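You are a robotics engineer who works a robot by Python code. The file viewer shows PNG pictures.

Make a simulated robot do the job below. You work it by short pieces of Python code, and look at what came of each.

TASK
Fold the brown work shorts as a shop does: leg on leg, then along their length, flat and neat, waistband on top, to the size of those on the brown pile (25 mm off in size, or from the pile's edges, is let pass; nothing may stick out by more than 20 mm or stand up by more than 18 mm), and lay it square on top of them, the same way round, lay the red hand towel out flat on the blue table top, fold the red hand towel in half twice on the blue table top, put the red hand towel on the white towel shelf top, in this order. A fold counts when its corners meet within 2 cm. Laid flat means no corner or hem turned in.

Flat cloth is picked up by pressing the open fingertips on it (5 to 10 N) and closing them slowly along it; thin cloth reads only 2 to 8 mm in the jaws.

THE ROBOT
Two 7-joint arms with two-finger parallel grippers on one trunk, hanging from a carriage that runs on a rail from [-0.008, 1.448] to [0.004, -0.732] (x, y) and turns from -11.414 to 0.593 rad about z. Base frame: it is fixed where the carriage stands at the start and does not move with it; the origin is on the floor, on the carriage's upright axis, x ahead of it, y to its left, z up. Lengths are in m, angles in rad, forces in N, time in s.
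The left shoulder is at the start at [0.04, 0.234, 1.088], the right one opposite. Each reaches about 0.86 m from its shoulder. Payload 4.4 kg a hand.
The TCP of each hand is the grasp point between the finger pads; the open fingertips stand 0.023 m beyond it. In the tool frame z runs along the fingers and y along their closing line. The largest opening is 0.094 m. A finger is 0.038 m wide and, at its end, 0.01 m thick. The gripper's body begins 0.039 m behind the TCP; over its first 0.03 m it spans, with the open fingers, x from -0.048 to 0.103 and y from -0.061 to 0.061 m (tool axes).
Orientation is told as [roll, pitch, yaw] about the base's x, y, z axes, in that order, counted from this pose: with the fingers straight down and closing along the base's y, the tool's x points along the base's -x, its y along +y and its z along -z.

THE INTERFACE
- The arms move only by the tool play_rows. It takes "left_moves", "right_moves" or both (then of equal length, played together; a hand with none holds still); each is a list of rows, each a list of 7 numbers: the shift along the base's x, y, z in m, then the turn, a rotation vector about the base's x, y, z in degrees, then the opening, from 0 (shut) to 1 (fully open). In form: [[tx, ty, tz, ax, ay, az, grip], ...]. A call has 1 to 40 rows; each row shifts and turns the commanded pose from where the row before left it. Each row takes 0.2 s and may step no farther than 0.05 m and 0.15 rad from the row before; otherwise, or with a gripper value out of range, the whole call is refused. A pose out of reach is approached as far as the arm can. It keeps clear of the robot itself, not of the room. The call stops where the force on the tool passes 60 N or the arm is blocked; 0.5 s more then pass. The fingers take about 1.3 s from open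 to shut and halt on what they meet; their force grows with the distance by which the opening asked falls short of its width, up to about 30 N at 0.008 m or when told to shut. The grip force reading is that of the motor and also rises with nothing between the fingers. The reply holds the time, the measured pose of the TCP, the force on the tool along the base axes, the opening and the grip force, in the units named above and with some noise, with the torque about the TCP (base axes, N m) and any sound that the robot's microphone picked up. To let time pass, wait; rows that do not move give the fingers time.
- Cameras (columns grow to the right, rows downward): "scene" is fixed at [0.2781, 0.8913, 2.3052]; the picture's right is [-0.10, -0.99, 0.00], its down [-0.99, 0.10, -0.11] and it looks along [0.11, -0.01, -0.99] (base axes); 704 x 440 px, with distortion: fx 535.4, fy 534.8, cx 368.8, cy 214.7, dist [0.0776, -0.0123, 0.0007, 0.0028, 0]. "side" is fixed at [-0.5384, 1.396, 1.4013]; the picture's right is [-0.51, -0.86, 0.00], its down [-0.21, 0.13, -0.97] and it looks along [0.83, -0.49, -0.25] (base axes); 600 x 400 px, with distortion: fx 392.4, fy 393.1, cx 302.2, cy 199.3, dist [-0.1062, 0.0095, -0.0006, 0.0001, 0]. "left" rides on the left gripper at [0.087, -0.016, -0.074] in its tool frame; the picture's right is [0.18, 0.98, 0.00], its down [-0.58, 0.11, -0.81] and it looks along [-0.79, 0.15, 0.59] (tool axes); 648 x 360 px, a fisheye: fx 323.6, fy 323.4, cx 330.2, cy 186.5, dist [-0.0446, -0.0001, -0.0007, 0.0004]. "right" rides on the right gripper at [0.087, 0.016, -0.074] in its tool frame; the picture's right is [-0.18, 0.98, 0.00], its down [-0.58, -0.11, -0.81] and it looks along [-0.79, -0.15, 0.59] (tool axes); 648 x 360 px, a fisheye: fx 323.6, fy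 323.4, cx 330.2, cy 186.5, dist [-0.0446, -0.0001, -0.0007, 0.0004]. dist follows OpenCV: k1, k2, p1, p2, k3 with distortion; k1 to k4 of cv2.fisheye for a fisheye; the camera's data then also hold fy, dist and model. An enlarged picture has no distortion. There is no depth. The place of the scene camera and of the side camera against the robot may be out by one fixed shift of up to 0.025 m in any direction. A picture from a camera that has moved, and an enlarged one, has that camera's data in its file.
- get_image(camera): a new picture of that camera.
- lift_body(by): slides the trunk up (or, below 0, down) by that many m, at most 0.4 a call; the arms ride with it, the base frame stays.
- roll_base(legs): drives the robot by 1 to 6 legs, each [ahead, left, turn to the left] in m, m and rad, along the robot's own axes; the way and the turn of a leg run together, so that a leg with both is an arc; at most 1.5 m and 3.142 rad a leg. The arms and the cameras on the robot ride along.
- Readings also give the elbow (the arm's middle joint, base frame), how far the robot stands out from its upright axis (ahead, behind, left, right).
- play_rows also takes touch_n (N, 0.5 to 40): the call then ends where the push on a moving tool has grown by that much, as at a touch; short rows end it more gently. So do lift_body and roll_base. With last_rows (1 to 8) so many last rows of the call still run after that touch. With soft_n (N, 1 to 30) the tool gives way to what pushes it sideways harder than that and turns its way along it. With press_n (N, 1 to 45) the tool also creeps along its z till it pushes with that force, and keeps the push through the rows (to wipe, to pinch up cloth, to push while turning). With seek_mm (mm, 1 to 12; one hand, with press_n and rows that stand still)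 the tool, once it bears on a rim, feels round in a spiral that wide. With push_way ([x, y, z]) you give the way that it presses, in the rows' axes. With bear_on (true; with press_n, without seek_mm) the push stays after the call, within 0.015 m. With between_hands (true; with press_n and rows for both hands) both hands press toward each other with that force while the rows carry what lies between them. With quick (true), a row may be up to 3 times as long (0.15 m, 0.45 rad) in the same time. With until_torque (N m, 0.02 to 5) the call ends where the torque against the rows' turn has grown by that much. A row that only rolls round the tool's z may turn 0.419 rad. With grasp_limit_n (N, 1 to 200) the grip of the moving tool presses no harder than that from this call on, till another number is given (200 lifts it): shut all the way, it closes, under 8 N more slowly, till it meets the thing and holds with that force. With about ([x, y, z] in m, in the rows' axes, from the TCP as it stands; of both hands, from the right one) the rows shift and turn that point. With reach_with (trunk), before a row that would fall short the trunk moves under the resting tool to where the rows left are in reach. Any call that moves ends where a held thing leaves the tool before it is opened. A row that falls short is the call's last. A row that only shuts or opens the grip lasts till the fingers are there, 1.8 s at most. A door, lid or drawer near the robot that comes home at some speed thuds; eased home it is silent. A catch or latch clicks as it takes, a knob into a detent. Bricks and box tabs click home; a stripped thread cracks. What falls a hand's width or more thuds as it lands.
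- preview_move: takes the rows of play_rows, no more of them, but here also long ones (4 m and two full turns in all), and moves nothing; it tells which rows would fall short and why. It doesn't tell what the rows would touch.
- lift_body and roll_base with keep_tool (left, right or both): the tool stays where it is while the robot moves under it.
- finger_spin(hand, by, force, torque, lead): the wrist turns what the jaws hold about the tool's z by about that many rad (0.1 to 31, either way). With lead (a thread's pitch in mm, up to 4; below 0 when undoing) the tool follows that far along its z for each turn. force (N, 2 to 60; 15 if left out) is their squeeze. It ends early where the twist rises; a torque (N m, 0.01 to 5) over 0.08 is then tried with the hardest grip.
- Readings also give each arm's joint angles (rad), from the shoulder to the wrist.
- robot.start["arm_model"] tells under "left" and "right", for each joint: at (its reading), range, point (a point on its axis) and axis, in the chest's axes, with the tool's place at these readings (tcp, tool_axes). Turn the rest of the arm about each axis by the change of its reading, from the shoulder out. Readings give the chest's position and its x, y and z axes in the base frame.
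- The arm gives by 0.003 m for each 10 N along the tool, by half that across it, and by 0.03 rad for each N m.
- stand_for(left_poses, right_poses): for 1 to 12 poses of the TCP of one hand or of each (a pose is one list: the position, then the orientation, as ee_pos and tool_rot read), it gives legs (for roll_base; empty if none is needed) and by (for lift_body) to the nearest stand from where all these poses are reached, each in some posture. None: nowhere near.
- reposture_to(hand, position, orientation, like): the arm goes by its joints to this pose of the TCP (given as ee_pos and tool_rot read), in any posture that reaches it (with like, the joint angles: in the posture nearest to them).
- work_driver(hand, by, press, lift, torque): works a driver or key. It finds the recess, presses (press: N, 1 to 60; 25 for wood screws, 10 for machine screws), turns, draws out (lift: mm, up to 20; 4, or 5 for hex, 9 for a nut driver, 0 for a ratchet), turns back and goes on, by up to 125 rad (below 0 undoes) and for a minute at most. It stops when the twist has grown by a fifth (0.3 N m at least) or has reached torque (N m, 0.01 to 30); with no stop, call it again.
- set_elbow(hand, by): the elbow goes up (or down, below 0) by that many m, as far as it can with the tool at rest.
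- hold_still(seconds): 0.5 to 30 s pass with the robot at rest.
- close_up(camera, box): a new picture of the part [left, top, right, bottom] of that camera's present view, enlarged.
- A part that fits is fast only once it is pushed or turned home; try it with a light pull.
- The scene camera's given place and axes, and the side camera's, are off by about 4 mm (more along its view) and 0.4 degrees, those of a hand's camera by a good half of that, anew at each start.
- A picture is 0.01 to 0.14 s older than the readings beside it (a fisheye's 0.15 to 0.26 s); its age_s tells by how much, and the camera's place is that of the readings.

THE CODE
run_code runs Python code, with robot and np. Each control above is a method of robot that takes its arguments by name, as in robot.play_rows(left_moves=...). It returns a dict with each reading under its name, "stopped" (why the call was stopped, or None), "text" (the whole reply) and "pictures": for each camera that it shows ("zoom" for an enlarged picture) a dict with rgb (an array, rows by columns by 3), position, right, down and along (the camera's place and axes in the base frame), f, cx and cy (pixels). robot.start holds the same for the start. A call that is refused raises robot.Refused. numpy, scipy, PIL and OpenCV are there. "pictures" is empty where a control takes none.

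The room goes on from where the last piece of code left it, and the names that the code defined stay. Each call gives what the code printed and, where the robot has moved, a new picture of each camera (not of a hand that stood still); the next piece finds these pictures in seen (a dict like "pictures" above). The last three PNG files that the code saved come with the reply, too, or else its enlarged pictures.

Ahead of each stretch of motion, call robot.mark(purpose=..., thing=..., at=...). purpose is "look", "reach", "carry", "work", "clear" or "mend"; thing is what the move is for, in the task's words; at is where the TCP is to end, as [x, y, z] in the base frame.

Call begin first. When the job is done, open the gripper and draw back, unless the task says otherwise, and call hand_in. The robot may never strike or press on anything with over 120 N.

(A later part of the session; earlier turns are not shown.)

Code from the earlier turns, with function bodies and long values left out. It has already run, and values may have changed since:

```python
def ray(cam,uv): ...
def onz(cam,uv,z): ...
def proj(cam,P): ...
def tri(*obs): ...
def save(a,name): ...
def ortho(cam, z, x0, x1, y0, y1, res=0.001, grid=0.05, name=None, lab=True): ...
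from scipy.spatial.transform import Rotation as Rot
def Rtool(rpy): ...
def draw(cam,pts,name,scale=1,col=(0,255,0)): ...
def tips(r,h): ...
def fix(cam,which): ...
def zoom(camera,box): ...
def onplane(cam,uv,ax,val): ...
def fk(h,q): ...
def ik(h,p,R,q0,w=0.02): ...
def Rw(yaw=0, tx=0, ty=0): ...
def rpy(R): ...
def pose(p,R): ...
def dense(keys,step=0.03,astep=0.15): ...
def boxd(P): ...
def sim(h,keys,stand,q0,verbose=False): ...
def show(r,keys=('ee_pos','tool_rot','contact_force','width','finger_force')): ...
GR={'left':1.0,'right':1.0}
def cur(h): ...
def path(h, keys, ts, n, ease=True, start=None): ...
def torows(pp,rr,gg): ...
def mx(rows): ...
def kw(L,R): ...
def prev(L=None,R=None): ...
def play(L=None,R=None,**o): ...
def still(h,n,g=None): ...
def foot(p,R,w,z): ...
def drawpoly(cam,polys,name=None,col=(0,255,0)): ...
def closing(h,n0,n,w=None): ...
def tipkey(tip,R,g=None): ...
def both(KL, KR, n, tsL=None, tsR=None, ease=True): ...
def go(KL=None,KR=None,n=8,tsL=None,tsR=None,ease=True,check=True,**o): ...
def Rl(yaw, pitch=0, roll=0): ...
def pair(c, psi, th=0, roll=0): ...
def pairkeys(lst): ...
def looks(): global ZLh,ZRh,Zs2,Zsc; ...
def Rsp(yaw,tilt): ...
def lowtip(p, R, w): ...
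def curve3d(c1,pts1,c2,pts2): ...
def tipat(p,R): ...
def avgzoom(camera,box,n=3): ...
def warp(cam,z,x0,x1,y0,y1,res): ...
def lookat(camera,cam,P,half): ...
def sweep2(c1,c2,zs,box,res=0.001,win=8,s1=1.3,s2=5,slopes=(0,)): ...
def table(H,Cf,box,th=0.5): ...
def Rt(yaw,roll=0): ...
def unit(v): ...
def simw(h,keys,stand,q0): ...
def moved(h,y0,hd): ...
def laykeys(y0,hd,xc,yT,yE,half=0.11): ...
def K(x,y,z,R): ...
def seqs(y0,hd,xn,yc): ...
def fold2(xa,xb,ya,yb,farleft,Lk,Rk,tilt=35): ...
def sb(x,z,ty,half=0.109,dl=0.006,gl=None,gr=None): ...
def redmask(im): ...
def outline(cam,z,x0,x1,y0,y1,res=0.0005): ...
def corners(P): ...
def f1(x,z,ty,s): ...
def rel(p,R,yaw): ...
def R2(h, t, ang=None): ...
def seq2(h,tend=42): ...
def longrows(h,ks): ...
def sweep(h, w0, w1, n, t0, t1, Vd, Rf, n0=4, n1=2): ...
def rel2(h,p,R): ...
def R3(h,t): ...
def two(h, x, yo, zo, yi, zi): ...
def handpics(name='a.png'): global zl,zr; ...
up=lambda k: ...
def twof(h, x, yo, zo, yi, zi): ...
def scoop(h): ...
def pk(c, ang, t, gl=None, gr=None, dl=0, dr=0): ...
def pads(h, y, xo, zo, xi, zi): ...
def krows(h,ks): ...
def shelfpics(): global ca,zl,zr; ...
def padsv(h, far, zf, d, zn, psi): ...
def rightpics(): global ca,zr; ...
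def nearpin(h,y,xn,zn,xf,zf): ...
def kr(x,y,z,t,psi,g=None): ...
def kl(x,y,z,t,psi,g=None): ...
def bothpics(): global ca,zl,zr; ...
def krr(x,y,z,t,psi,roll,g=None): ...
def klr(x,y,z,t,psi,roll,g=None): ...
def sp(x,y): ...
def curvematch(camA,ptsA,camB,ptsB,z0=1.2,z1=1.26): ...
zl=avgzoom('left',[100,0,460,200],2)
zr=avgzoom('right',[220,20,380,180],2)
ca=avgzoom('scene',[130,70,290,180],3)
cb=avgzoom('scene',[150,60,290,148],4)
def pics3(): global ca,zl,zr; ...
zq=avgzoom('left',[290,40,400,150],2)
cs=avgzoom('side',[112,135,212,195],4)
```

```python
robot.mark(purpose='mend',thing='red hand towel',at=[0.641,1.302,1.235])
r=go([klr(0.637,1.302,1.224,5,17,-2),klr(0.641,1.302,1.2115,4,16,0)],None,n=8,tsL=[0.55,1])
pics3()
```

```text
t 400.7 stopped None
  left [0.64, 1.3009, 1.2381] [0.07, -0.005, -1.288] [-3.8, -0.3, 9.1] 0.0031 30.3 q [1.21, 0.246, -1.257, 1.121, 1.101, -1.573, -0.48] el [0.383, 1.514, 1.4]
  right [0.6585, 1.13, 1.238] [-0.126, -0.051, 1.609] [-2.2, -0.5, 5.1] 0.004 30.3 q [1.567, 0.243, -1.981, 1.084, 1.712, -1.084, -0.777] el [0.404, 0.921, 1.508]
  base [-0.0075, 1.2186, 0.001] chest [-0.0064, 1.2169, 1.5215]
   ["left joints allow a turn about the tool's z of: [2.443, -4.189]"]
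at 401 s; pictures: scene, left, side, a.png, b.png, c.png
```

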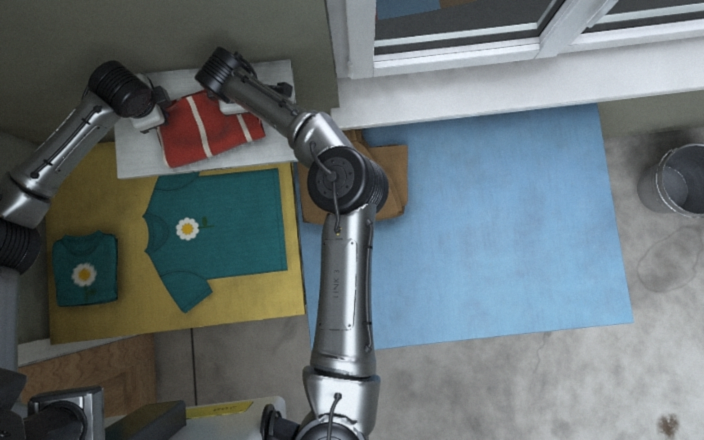

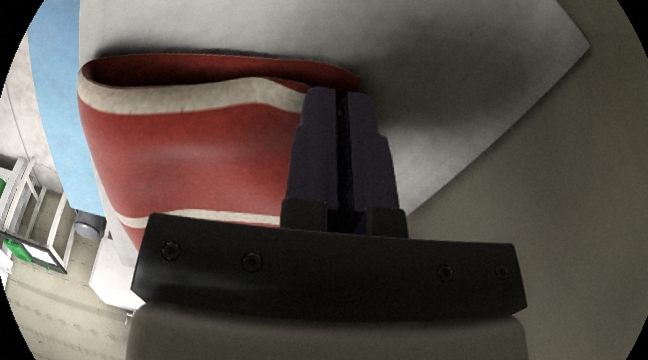

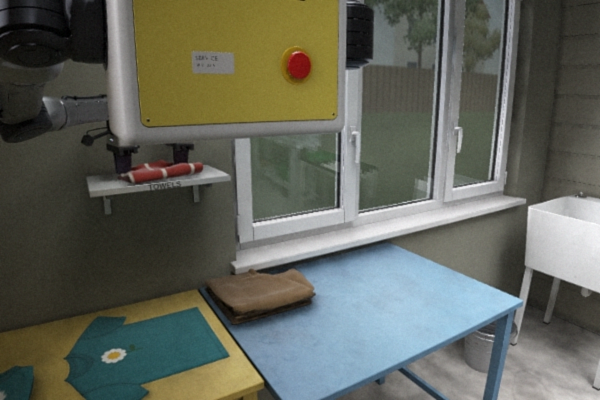

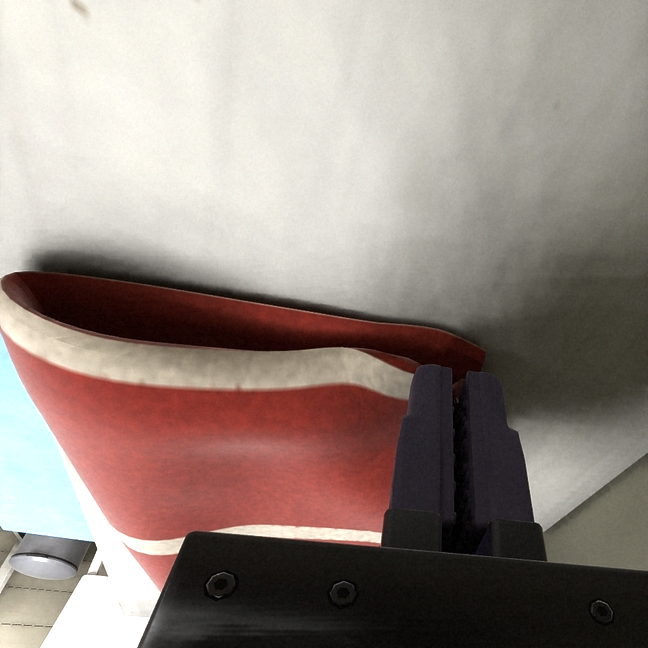

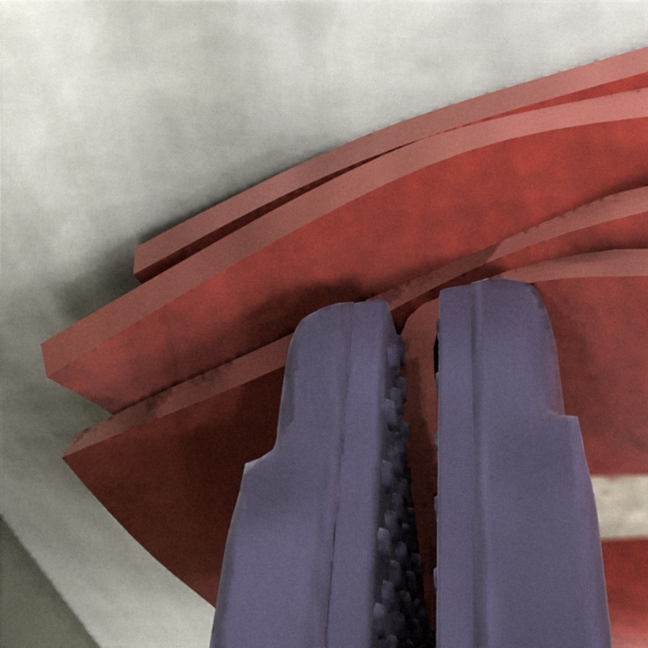

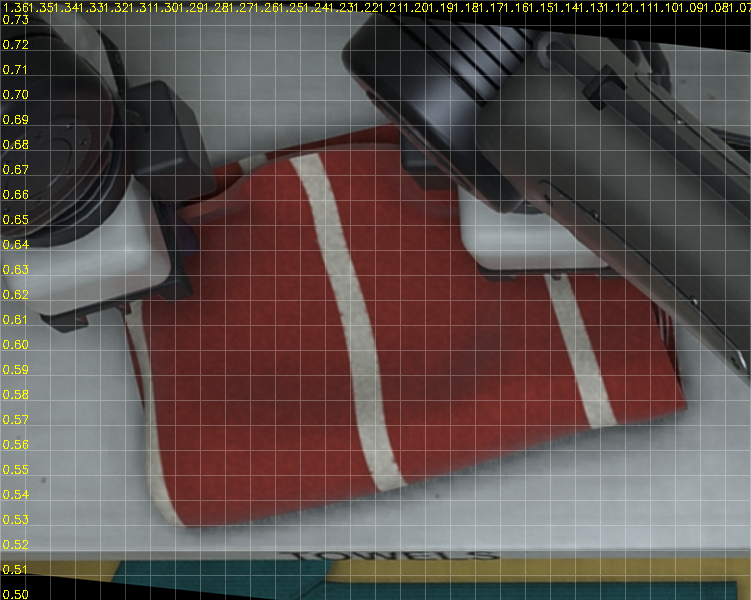

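```python
def rot2(p,c,a):
    a=np.radians(a);d=np.array(p)-c;return np.array(c)+[d[0]*np.cos(a)-d[1]*np.sin(a),d[0]*np.sin(a)+d[1]*np.cos(a)]
c=np.array([0.61,1.115]);KL=[];KR=[]
for a,tl in[(-3.3,5),(-6.7,6.5),(-10,8)]:
    pl=rot2((0.641,1.302),c,a);pr=rot2((0.661,1.131),c,a)
    KL.append(klr(pl[0],pl[1],1.2125,tl,16+a,0));KR.append(krr(pr[0],pr[1],1.2125,7,2+a,3))
print(pl,pr,[(KL[-1][0]+KL[-1][1]@np.array(q)).round(3) for q in[(-0.02,0.061,-0.039),(-0.048,0.03,-0.06)]])
robot.mark(purpose='mend',thing='red hand towel',at=[float(x) for x in KL[-1][0]])
r=go(KL,KR,n=12,tsL=[1/3,2/3,1],tsR=[1/3,2/3,1])
pics3()
```

```text
[0.673  1.2938] [0.663  1.1219] [array([0.727, 1.279, 1.282]), array([0.696, 1.248, 1.299])]
t 403.6 stopped None
  left [0.67, 1.2942, 1.2369] [0.14, 0.002, -1.464] [-5.7, -1.4, 11.3] 0.0031 29.9 q [1.243, 0.188, -1.279, 0.99, 1.073, -1.485, -0.709] el [0.389, 1.493, 1.407]
  right [0.6607, 1.1225, 1.2372] [-0.108, -0.056, 1.435] [-1.3, 1.7, 7.1] 0.004 29.6 q [1.583, 0.241, -2.012, 1.073, 1.742, -1.086, -0.62] el [0.404, 0.921, 1.51]
  base [-0.0075, 1.2186, 0.001] chest [-0.0061, 1.217, 1.5194]
   ["left joints allow a turn about the tool's z of: [2.269, -4.363]", "right joints allow a turn about the tool's z of: [3.665, -2.269]"]
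at 404 s; pictures: scene, right, left, side, a.png, b.png, c.png
```

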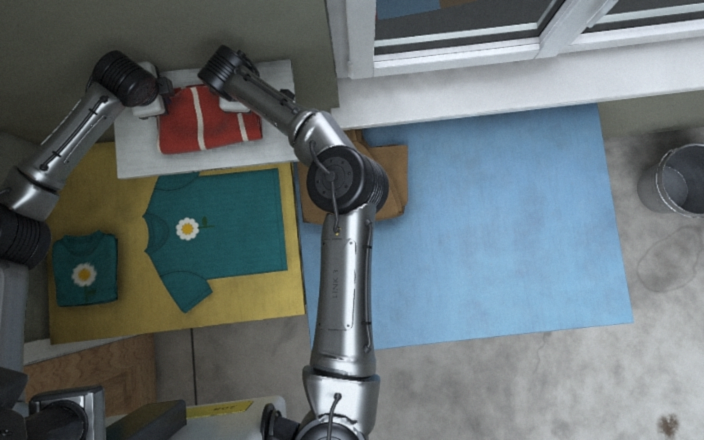

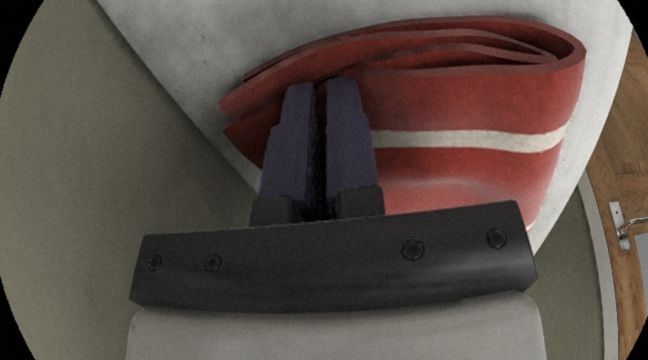

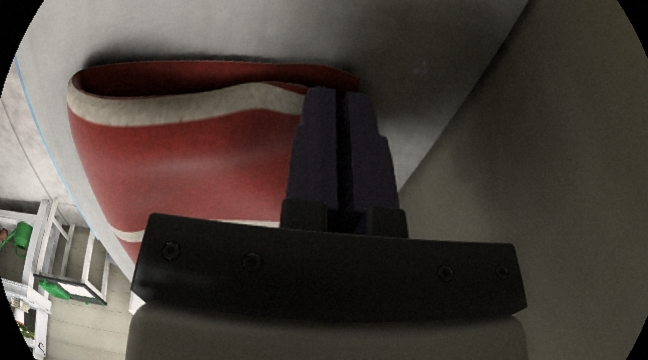

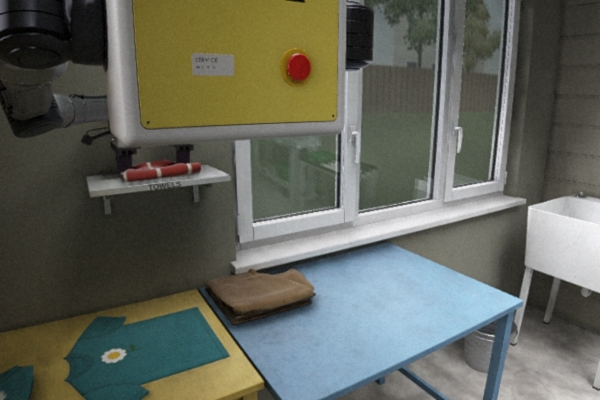

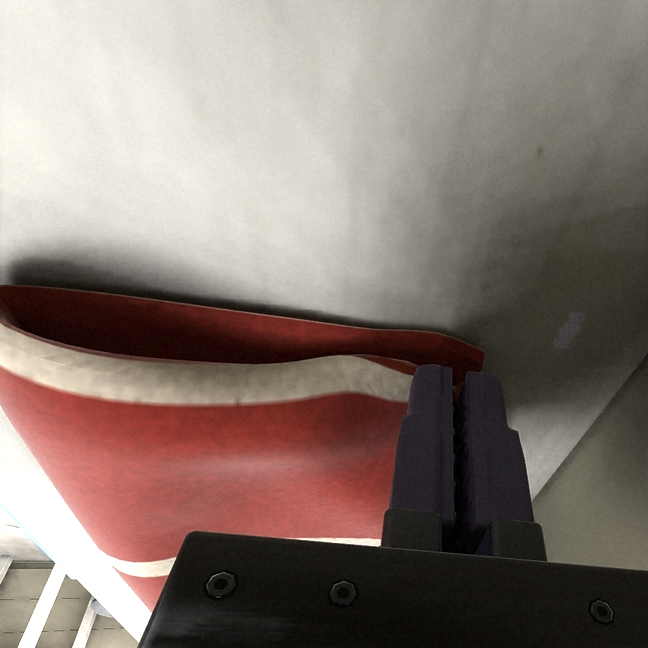

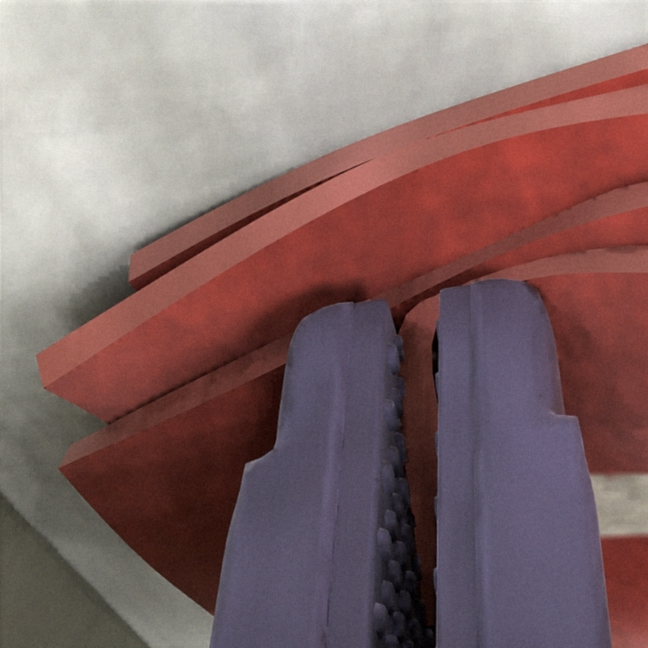

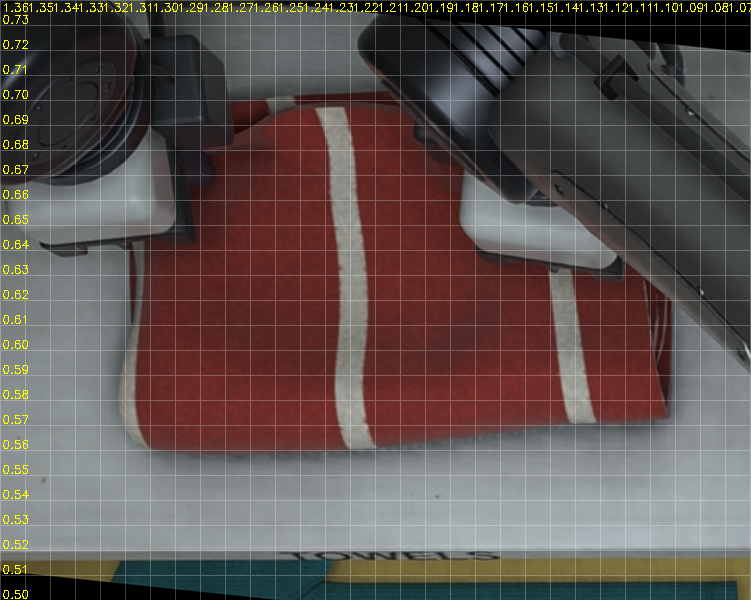

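```python
for nm,uv,zs in [('L1 top',(134,289),(1.2015,1.204,1.207)),('L1 bot',(131,253),(1.1975,1.2,1.203)),('L2 top',(44,389),(1.207,1.211,1.215)),('L3 top',(60,468),(1.211,1.214,1.218,1.222)),('L2 hem cross',(107,423),(1.207,1.21)),('L3 edge at finger',(285,363),(1.210,1.212,1.214)),('L2 edge',(260,250),(1.205,1.207)),('L1 edge bot',(260,186),(1.1975,))]:
    print(nm,[onz(zr,uv,z).round(4).tolist() for z in zs])
cb=avgzoom('scene',[230,90,290,128],5);save(np.clip(cb['rgb']*1.8,0,255),'a.png')
cb2=avgzoom('scene',[160,70,230,114],5);save(np.clip(cb2['rgb']*1.6,0,255),'b.png')
for u in range(1):
    pass
```

```text
L1 top [[0.6959, 1.1024, 1.2015], [0.6941, 1.1008, 1.204], [0.692, 1.0989, 1.207]]
L1 bot [[0.6962, 1.1004, 1.1975], [0.6945, 1.0989, 1.2], [0.6924, 1.0971, 1.203]]
L2 top [[0.7118, 1.1093, 1.207], [0.7081, 1.1063, 1.211], [0.7045, 1.1032, 1.215]]
L3 top [[0.7148, 1.1187, 1.211], [0.7119, 1.116, 1.214], [0.7079, 1.1124, 1.218], [0.704, 1.1089, 1.222]]
L2 hem cross [[0.7073, 1.1163, 1.207], [0.7047, 1.1138, 1.21]]
L3 edge at finger [[0.6784, 1.1104, 1.21], [0.6772, 1.1088, 1.212], [0.6761, 1.1072, 1.214]]
L2 edge [[0.6769, 1.0992, 1.205], [0.6758, 1.0979, 1.207]]
L1 edge bot [[0.6771, 1.0965, 1.1975]]
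at 404 s; pictures: a.png, b.png
```

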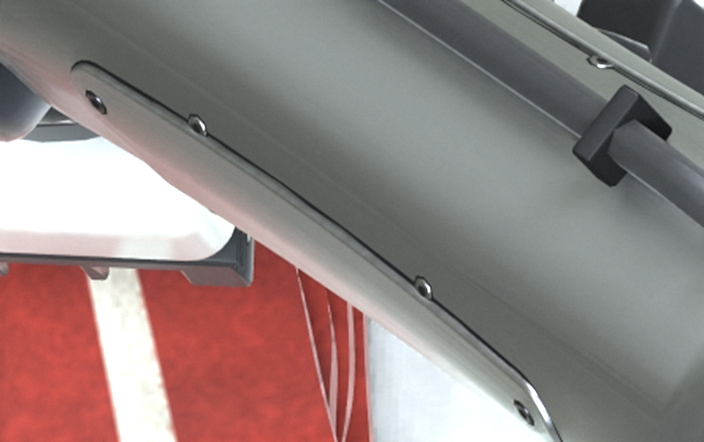

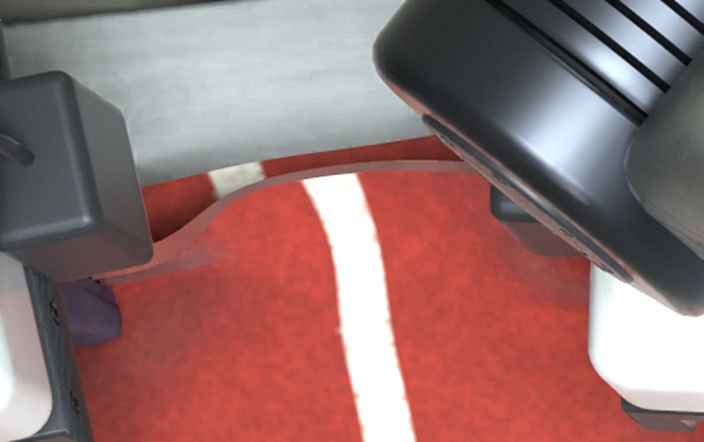

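```python
robot.mark(purpose='mend',thing='red hand towel',at=[0.667,1.122,1.233])
K=[krr(0.662,1.127,1.2235,4,-7,2),krr(0.660,1.135,1.2215,2,-6,1),krr(0.659,1.135,1.2130,1,-5,0)]
Rr=path('right',K,[0.4,0.7,1],8)
st=(K[-1][0],K[-1][1],0.0)
ks=[padsv('right',(0.667,1.1345),1.2132,0.010,1.2127,-5),padsv('right',(0.675,1.1338),1.2125,0.018,1.2125,-5),padsv('right',(0.675,1.1338),1.2106,0.018,1.212,-5),padsv('right',(0.675,1.1338),1.2088,0.018,1.2116,-5),padsv('right',(0.675,1.1338),1.2088,0.018,1.2116,-5)]
for s in np.linspace(0,1,6)[1:]:ks.append(padsv('right',(0.675-0.003*s,1.1338-0.0125*s),1.2088,0.018,1.2116,-5))
print([(ks[3][0]+ks[3][1]@np.array(q)).round(4) for q in[(0.02,-0.061,-0.039),(-0.02,-0.061,-0.039)]])
p,R=K[-1][0],K[-1][1]
for k in ks:
    Rr.append(list(map(float,np.r_[k[0]-p,np.degrees(Rot.from_matrix(k[1]@R.T).as_rotvec()),k[2]/0.094])));p,R=k[0],k[1]
print(robot.preview_move(right_moves=Rr)['text'])
r=play(None,Rr)
pics3()
```

```text
[array([0.7338, 1.1086, 1.2621]), array([0.7373, 1.1484, 1.2621])]
every row is in reach
t 407.5 stopped None
  left [0.6707, 1.2942, 1.2371] [0.141, 0.002, -1.464] [-2.3, -2.9, 9.5] 0.0031 29.7 q [1.243, 0.188, -1.281, 0.99, 1.072, -1.484, -0.709] el [0.389, 1.492, 1.407]
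  right [0.6677, 1.1229, 1.2346] [0.143, -0.003, 1.484] [-1.9, 3.0, 12.1] 0.0176 0.1 q [1.489, 0.091, -1.916, 0.668, 1.892, -1.403, -0.942] el [0.407, 0.979, 1.478]
  base [-0.0075, 1.2186, 0.001] chest [-0.0058, 1.2171, 1.5194]
   ["right joints allow a turn about the tool's z of: [4.014, -1.92]"]
at 408 s; pictures: scene, right, side, a.png, b.png, c.png
```

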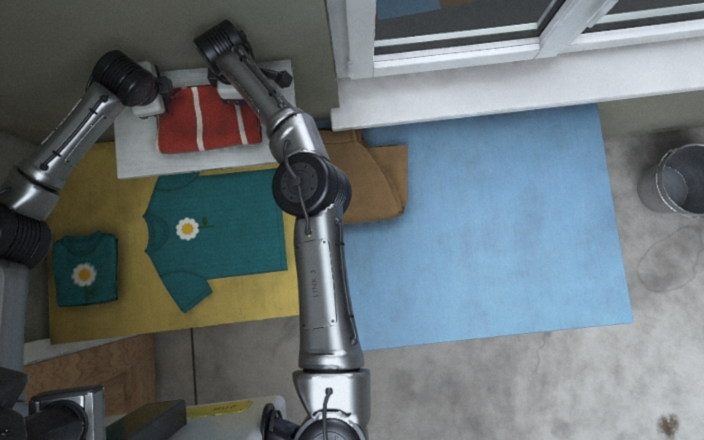

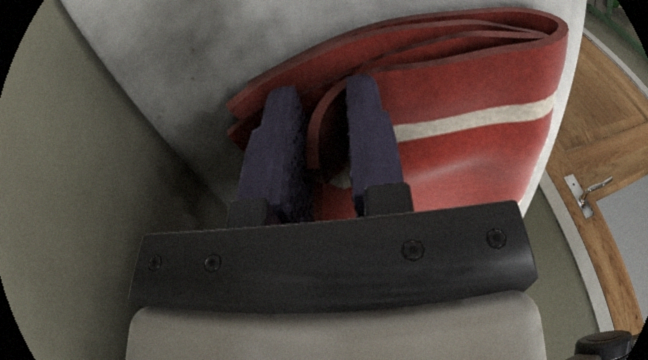

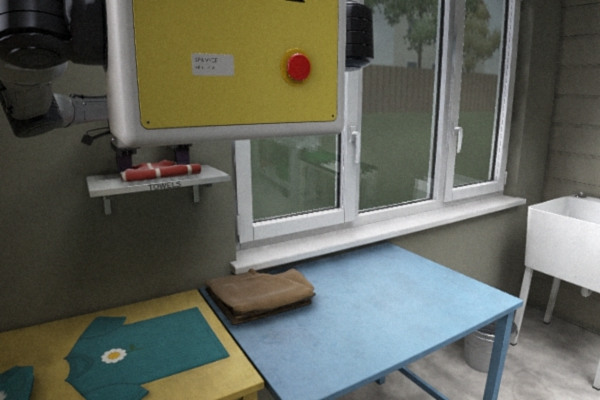

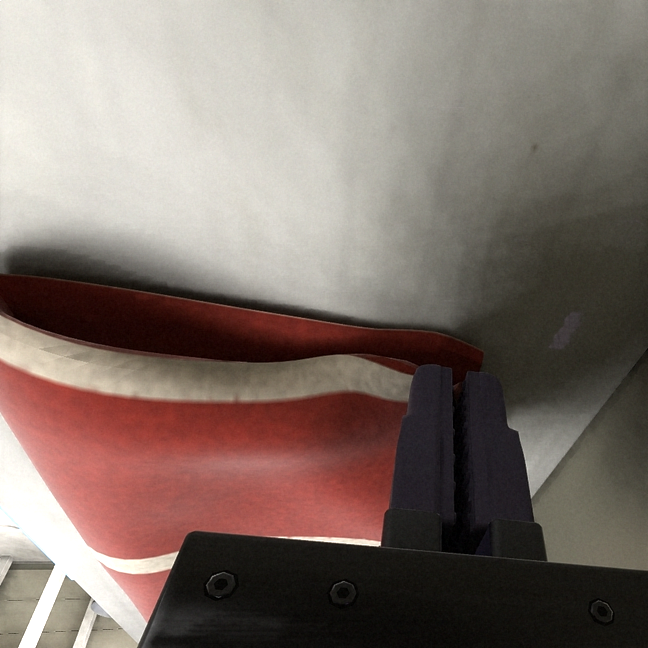

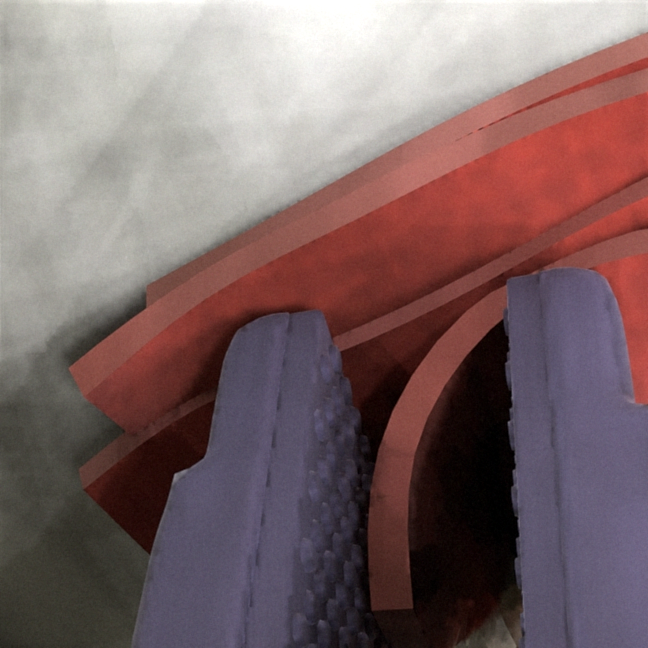

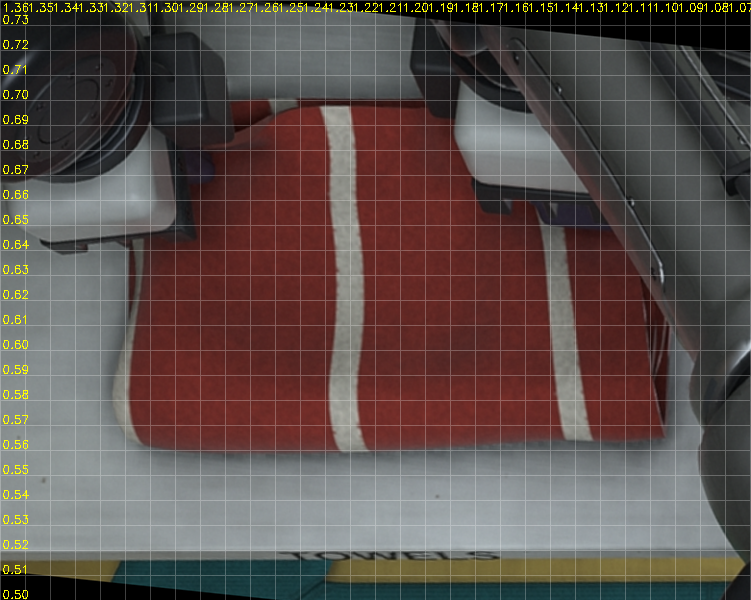

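```python
print(zr['position'])
for nm,uv,zs in [('L1 top',(146,308),(1.2015,1.204)),('L1 bot',(147,285),(1.1975,1.2)),('L2 top',(83,397),(1.205,1.207,1.211)),('L3 top',(83,489),(1.209,1.211,1.214,1.218)),('L2 hem cross',(126,433),(1.205,1.207)),('L3 edge betw',(400,325),(1.209,1.211)),('L2 edge',(330,232),(1.205,)),('L1 edge bot',(330,178),(1.1975,)),('L4 edge at pad',(505,305),(1.2115,1.2135))]:
    print(nm,[onz(zr,uv,z).round(4).tolist() for z in zs])
for y in(1.10,1.105,1.11):
    d=ray(zr,(392,609))[0];print('L4 corner',(zr['position']+d*(y-zr['position'][1])/d[1]).round(4))
zq=avgzoom('right',[200,0,600,200],2);save(np.clip(zq['rgb']*1.3,0,255),'a.png')
```

```text
[0.6539 1.0369 1.3096]
L1 top [[0.6905, 1.1005, 1.2015], [0.6896, 1.099, 1.204]]
L1 bot [[0.6903, 1.1003, 1.1975], [0.6895, 1.0989, 1.2]]
L2 top [[0.701, 1.1061, 1.205], [0.7001, 1.1048, 1.207], [0.6983, 1.1021, 1.211]]
L3 top [[0.706, 1.115, 1.209], [0.7049, 1.1134, 1.211], [0.7034, 1.1111, 1.214], [0.7013, 1.108, 1.218]]
L2 hem cross [[0.6992, 1.1124, 1.205], [0.6983, 1.111, 1.207]]
L3 edge betw [[0.6645, 1.1074, 1.209], [0.6643, 1.106, 1.211]]
L2 edge [[0.6682, 1.0972, 1.205]]
L1 edge bot [[0.6671, 1.0958, 1.1975]]
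L4 edge at pad [[0.6533, 1.1074, 1.2115], [0.6533, 1.106, 1.2135]]
L4 corner [0.6681 1.1    1.2538]
L4 corner [0.6692 1.105  1.2494]
L4 corner [0.6704 1.11   1.245 ]
at 408 s; pictures: a.png
```

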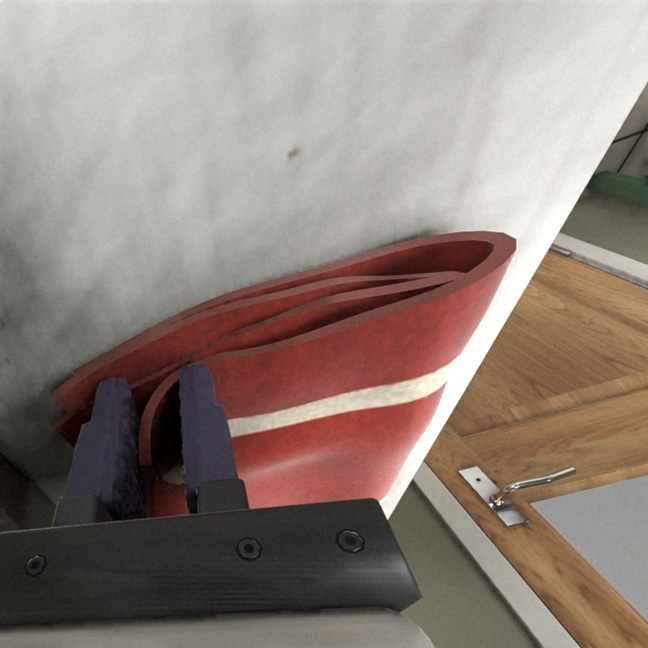

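```python
robot.mark(purpose='mend',thing='red hand towel',at=[0.667,1.112,1.235])
ks=[padsv('right',(0.672,1.1213),1.2101,0.018,1.2133,-5)]
for s in np.linspace(0,1,7)[1:]:ks.append(padsv('right',(0.672,1.1213-0.0105*s),1.2101,0.018,1.2133,-5))
p0=padsv('right',(0.672,1.1213),1.2088,0.018,1.2116,-5)
Rr=[];p,R=p0[0],p0[1]
for k in ks+[ks[-1]]*2:
    Rr.append(list(map(float,np.r_[k[0]-p,np.degrees(Rot.from_matrix(k[1]@R.T).as_rotvec()),GR['right']])));p,R=k[0],k[1]
r=play(None,Rr)
pics3()
```

```text
t 409.4 stopped None
  left [0.6707, 1.2939, 1.2372] [0.141, 0.0, -1.464] [-1.4, -3.4, 9.8] 0.0031 30.0 q [1.239, 0.187, -1.281, 0.984, 1.07, -1.478, -0.709] el [0.389, 1.492, 1.409]
  right [0.6677, 1.1133, 1.235] [0.169, -0.007, 1.485] [-1.0, 6.0, 10.0] 0.0178 0.1 q [1.485, 0.093, -1.936, 0.639, 1.927, -1.421, -0.983] el [0.407, 0.978, 1.479]
  base [-0.0075, 1.2186, 0.001] chest [-0.0059, 1.2173, 1.5219]
   ["right joints allow a turn about the tool's z of: [4.014, -1.92]"]
at 409 s; pictures: scene, right, side, a.png, b.png, c.png
```

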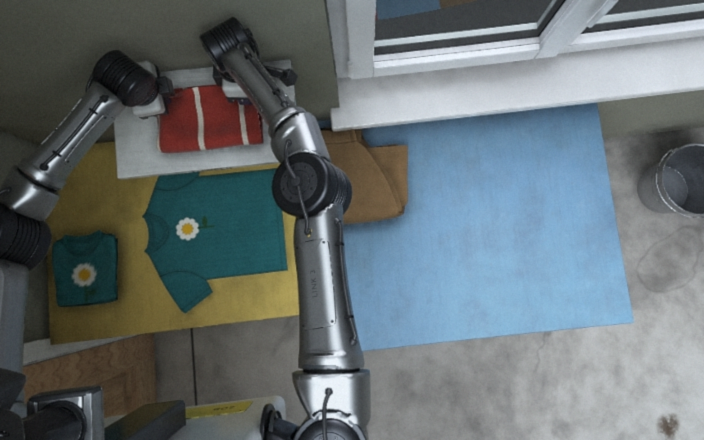

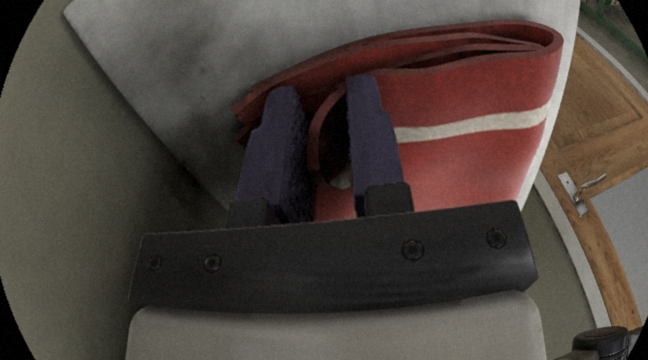

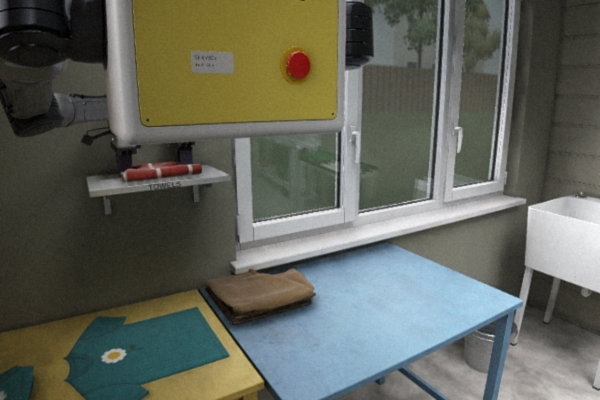

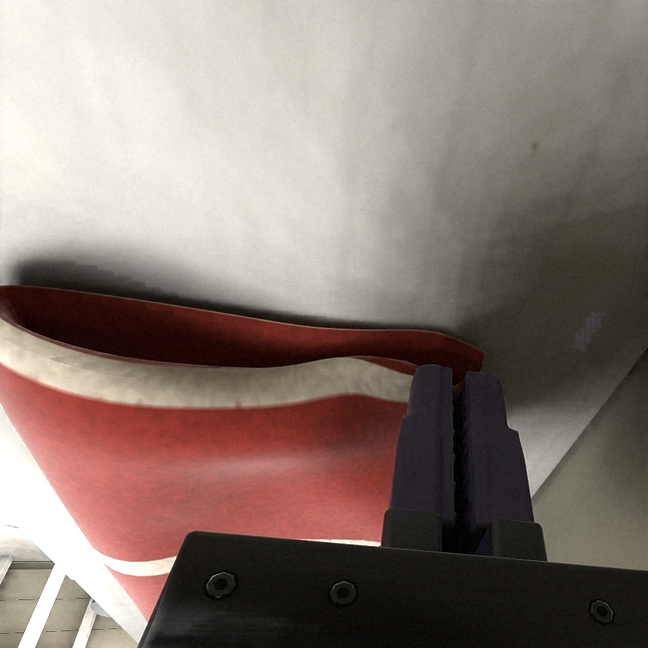

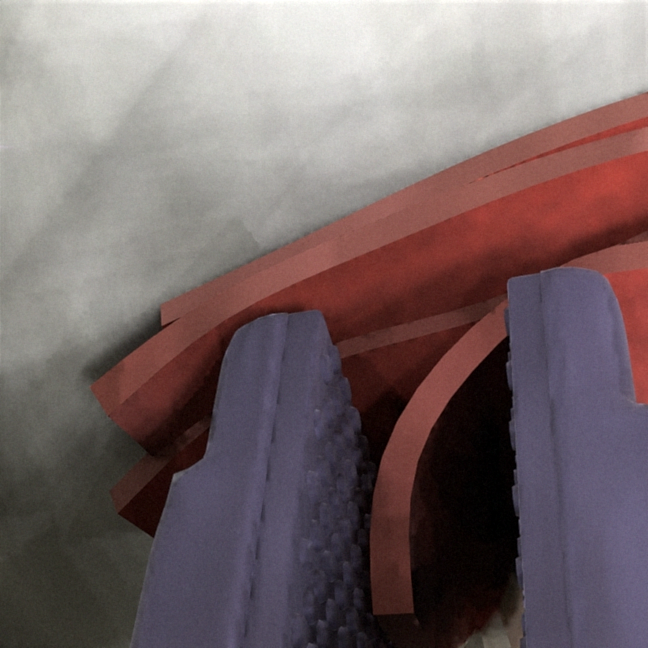

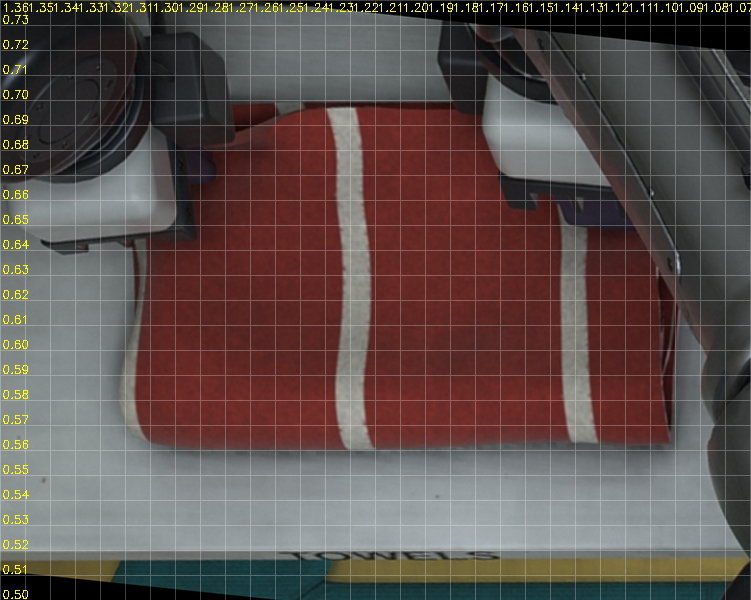

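```python
print(zr['position'])
for nm,uv,zs in [('L1 top',(161,326),(1.2015,1.204)),('L1 bot',(162,304),(1.1975,1.2)),('L2 top',(107,416),(1.205,1.207,1.211)),('L3 top',(118,514),(1.209,1.211,1.214,1.218)),('L2 hem cross',(150,455),(1.205,1.207)),('L3 edge betw',(400,342),(1.209,1.211)),('L2 edge',(330,268),(1.205,)),('L1 edge bot',(330,222),(1.1975,)),('L4 edge at pad',(505,322),(1.2115,1.2135))]:
    print(nm,[onz(zr,uv,z).round(4).tolist() for z in zs])
for y in(1.09,1.095,1.10):
    d=ray(zr,(393,613))[0];print('L4 corner',(zr['position']+d*(y-zr['position'][1])/d[1]).round(4))
zq=avgzoom('right',[215,70,305,160],3);save(np.clip(zq['rgb']*2.2,0,255),'a.png')
```

```text
[0.6561 1.0269 1.3098]
L1 top [[0.6891, 1.0937, 1.2015], [0.6883, 1.0921, 1.204]]
L1 bot [[0.6889, 1.0936, 1.1975], [0.6882, 1.0921, 1.2]]
L2 top [[0.699, 1.0998, 1.205], [0.6981, 1.0984, 1.207], [0.6965, 1.0957, 1.211]]
L3 top [[0.7033, 1.1104, 1.209], [0.7024, 1.1087, 1.211], [0.701, 1.1062, 1.214], [0.6991, 1.1029, 1.218]]
L2 hem cross [[0.6973, 1.1068, 1.205], [0.6965, 1.1053, 1.207]]
L3 edge betw [[0.6645, 1.1004, 1.209], [0.6643, 1.0989, 1.211]]
L2 edge [[0.6689, 1.0918, 1.205]]
L1 edge bot [[0.6679, 1.0912, 1.1975]]
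L4 edge at pad [[0.6531, 1.1005, 1.2115], [0.6532, 1.099, 1.2135]]
L4 corner [0.6686 1.09   1.2548]
L4 corner [0.6695 1.095  1.2504]
L4 corner [0.6705 1.1    1.2461]
at 409 s; pictures: a.png
```

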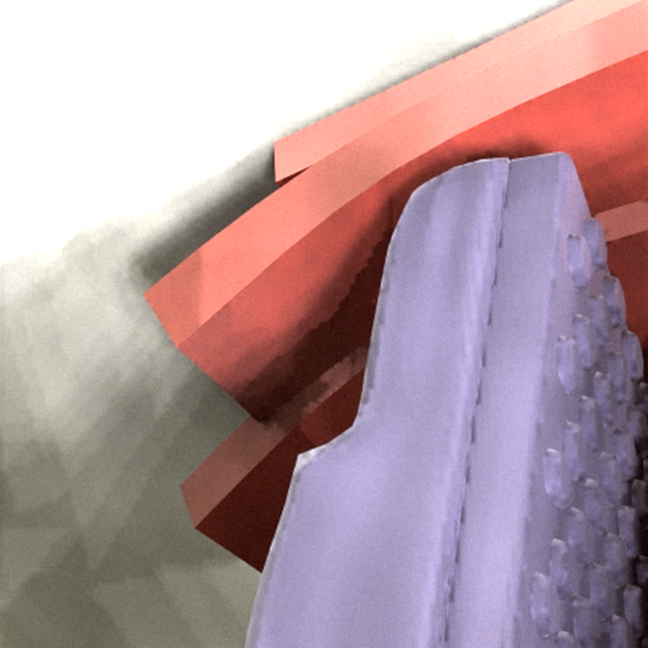

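```python
robot.mark(purpose='mend',thing='red hand towel',at=[0.678,1.118,1.24])
p0=padsv('right',(0.672,1.1108),1.2101,0.018,1.2133,-5)
ks=[padsv('right',(0.672,1.114),1.2105,0.018,1.2133,-5),padsv('right',(0.673,1.1172),1.2125,0.019,1.2133,-5),padsv('right',(0.680,1.1168),1.2165,0.026,1.2133,-5),padsv('right',(0.690,1.116),1.220,0.036,1.2133,-5),padsv('right',(0.700,1.115),1.222,0.046,1.2133,-5),padsv('right',(0.710,1.1142),1.224,0.056,1.2133,-5)]
print([(k[0]+k[1]@np.array((-0.02,-0.061,-0.039)))[0].round(4) for k in ks])
Rr=[];p,R=p0[0],p0[1]
for k in ks+[ks[-1]]:
    Rr.append(list(map(float,np.r_[k[0]-p,np.degrees(Rot.from_matrix(k[1]@R.T).as_rotvec()),k[2]/0.094])));p,R=k[0],k[1]
r=play(None,Rr)
zr=avgzoom('right',[220,20,400,200],2);save(np.clip(zr['rgb']*1.6,0,255),'b.png');zrA=zr
```

```text
[np.float64(0.7343), np.float64(0.7286), np.float64(0.7216), np.float64(0.7223), np.float64(0.7271), np.float64(0.7319)]
Traceback (most recent call last):
  File "code192", line 8, in <module>
    r=play(None,Rr)
  File "code10", line 39, in play
    r=robot.play_rows(**kw(L,R),**o)
Refused: row 3 steps farther than a row can; nothing moved
at 409 s; pictures: scene, side
```

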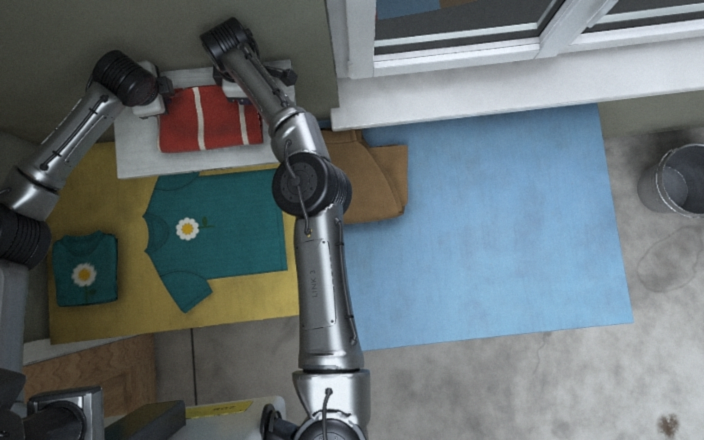

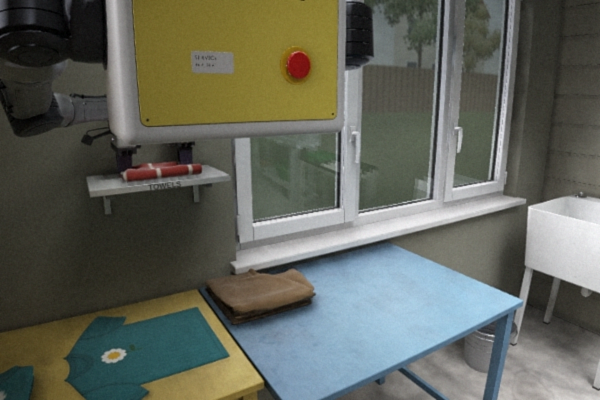

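```python
ks=[padsv('right',(0.672,1.114),1.2105,0.018,1.2133,-5),padsv('right',(0.672,1.1172),1.2122,0.018,1.2133,-5),padsv('right',(0.676,1.1170),1.2143,0.022,1.2133,-5),padsv('right',(0.682,1.1166),1.2172,0.028,1.2133,-5),padsv('right',(0.690,1.116),1.220,0.036,1.2133,-5),padsv('right',(0.700,1.115),1.222,0.046,1.2133,-5),padsv('right',(0.710,1.1142),1.224,0.056,1.2133,-5)]
def rel(p0,ks):
    Rr=[];p,R=p0[0],p0[1]
    for k in ks:
        Rr.append(list(map(float,np.r_[k[0]-p,np.degrees(Rot.from_matrix(k[1]@R.T).as_rotvec()),k[2]/0.094])));p,R=k[0],k[1]
    return Rr
Rr=rel(p0,ks+[ks[-1]]);print([round(np.linalg.norm(x[3:6]),1) for x in Rr])
r=play(None,Rr);LASTR=ks[-1]
zr=avgzoom('right',[220,20,400,200],2);save(np.clip(zr['rgb']*1.6,0,255),'b.png');zrA=zr
```

```text
[np.float64(1.2), np.float64(5.3), np.float64(6.1), np.float64(5.3), np.float64(2.6), np.float64(0.2), np.float64(0.1), np.float64(0.0)]
t 411.2 stopped None
  left [0.6707, 1.2938, 1.237] [0.143, 0.0, -1.463] [0.0, -3.0, 11.1] 0.0029 30.1 q [1.241, 0.188, -1.281, 0.986, 1.07, -1.482, -0.709] el [0.389, 1.492, 1.408]
  right [0.6767, 1.1158, 1.2414] [-0.178, 0.005, 1.478] [-6.0, -1.3, 9.5] 0.0571 0.8 q [1.588, 0.215, -2.032, 1.03, 1.679, -1.084, -0.653] el [0.406, 0.931, 1.513]
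  base [-0.0075, 1.2186, 0.001] chest [-0.0061, 1.2168, 1.5206]
   ["right joints allow a turn about the tool's z of: [3.665, -2.269]"]
at 411 s; pictures: scene, right, side, b.png
```

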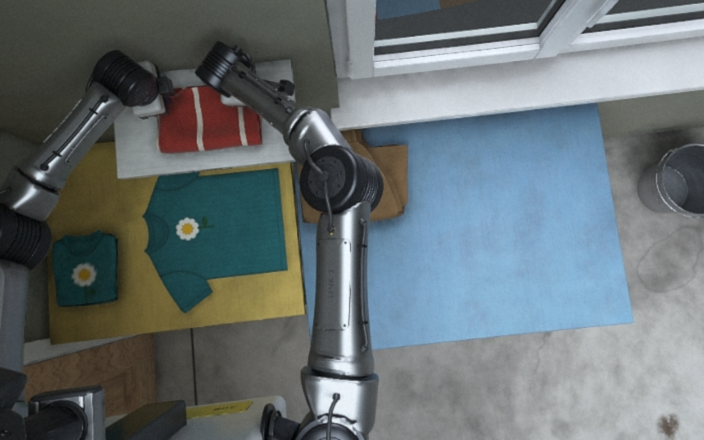

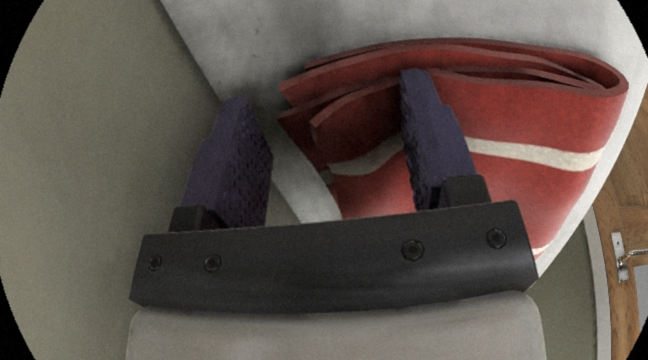

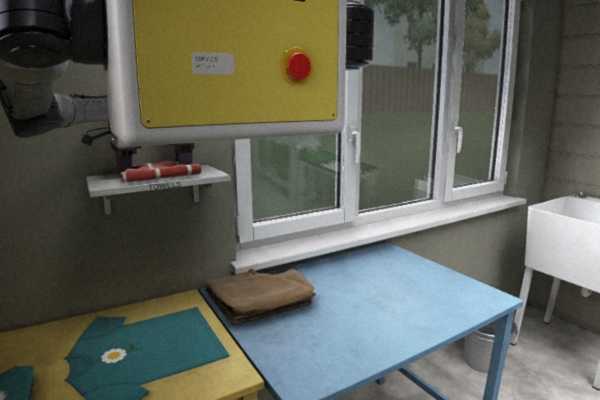

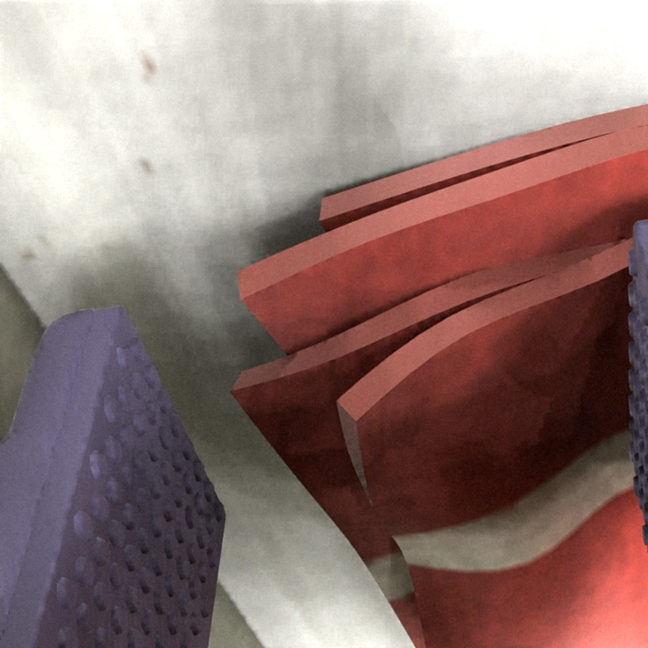

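```python
print(zr['position'])
for nm,uv,zs in [('L1 top',(321,221),(1.2015,1.204)),('L1 bot',(322,198),(1.1975,1.2)),('L2 top',(242,299),(1.205,1.207,1.211)),('L3 top',(232,392),(1.209,1.211,1.214,1.218)),('L2 hem cross',(287,354),(1.205,1.207)),('L4 top',(355,419),(1.216,1.22,1.224,1.228)),('L3 stripe',(370,560),(1.21,1.214,1.218)),('L3 stripe b',(391,601),(1.21,1.214,1.218))]:
    print(nm,[onz(zr,uv,z).round(4).tolist() for z in zs])
p,R,g=cur('right');tip=p+R[:,2]*0.023
print('far',tip-R[:,1]*0.0285,'near',tip+R[:,1]*0.0285)
```

```text
[0.639  1.0327 1.3115]
L1 top [[0.6892, 1.0987, 1.2015], [0.6881, 1.0972, 1.204]]
L1 bot [[0.6897, 1.098, 1.1975], [0.6886, 1.0965, 1.2]]
L2 top [[0.7028, 1.1063, 1.205], [0.7016, 1.1049, 1.207], [0.6992, 1.1021, 1.211]]
L3 top [[0.7088, 1.1189, 1.209], [0.7075, 1.1172, 1.211], [0.7054, 1.1147, 1.214], [0.7027, 1.1113, 1.218]]
L2 hem cross [[0.7, 1.1163, 1.205], [0.6989, 1.1147, 1.207]]
L4 top [[0.6883, 1.1198, 1.216], [0.6863, 1.1161, 1.22], [0.6842, 1.1125, 1.224], [0.6821, 1.1088, 1.228]]
L3 stripe [[0.6994, 1.1577, 1.21], [0.697, 1.1527, 1.214], [0.6946, 1.1478, 1.218]]
L3 stripe b [[0.6991, 1.1696, 1.21], [0.6967, 1.1642, 1.214], [0.6944, 1.1589, 1.218]]
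far [0.7087 1.1127 1.2238] near [0.6528 1.1179 1.2137]
at 411 s; pictures: none, as the robot has not moved
```

```python
robot.mark(purpose='mend',thing='red hand towel',at=[0.671,1.116,1.234])
ks=[padsv('right',(0.710-0.012*s,1.1142),1.224-0.004*s,0.056,1.2133,-5) for s in(0.2,0.45,0.75,1)]
ks+=[padsv('right',(0.700,1.1142),zf,0.058,1.2130,-4) for zf in(1.217,1.214,1.2115,1.2095)]
print([(k[0]+k[1]@np.array((-0.02,-0.061,-0.039)))[0].round(4) for k in ks])
Rr=rel(LASTR,ks)
L=[[-0.006*d,0,0,0,0,0,0] for d in(0.2,0.25,0.3,0.25)]+[[0]*7]*4
r=play(L,Rr);LASTR=ks[-1]
zr=avgzoom('right',[220,20,400,200],2);save(np.clip(zr['rgb']*1.7,0,255),'b.png')
ca=avgzoom('scene',[130,70,290,180],3);ortho(ca,1.208,0.50,0.74,1.06,1.36,res=0.0004,grid=0.01,name='c.png')
```

```text
[np.float64(0.7305), np.float64(0.7288), np.float64(0.7266), np.float64(0.7248), np.float64(0.7289), np.float64(0.7322), np.float64(0.7349), np.float64(0.7369)]
t 413.4 stopped None
  left [0.666, 1.2939, 1.2374] [0.147, 0.0, -1.463] [1.6, -0.7, 10.4] 0.0029 30.0 q [1.234, 0.202, -1.281, 1.026, 1.066, -1.487, -0.688] el [0.388, 1.498, 1.4061]
  right [0.6729, 1.1152, 1.2341] [0.061, 0.0, 1.498] [0.8, -1.8, 7.4] 0.0576 0.0 q [1.508, 0.134, -1.941, 0.763, 1.847, -1.314, -0.902] el [0.407, 0.962, 1.486]
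  base [-0.0075, 1.2186, 0.001] chest [-0.0057, 1.2169, 1.5206]
   ["left joints allow a turn about the tool's z of: [2.269, -4.363]", "right joints allow a turn about the tool's z of: [4.014, -2.094]"]
at 413 s; pictures: scene, right, left, side, b.png, c.png
```

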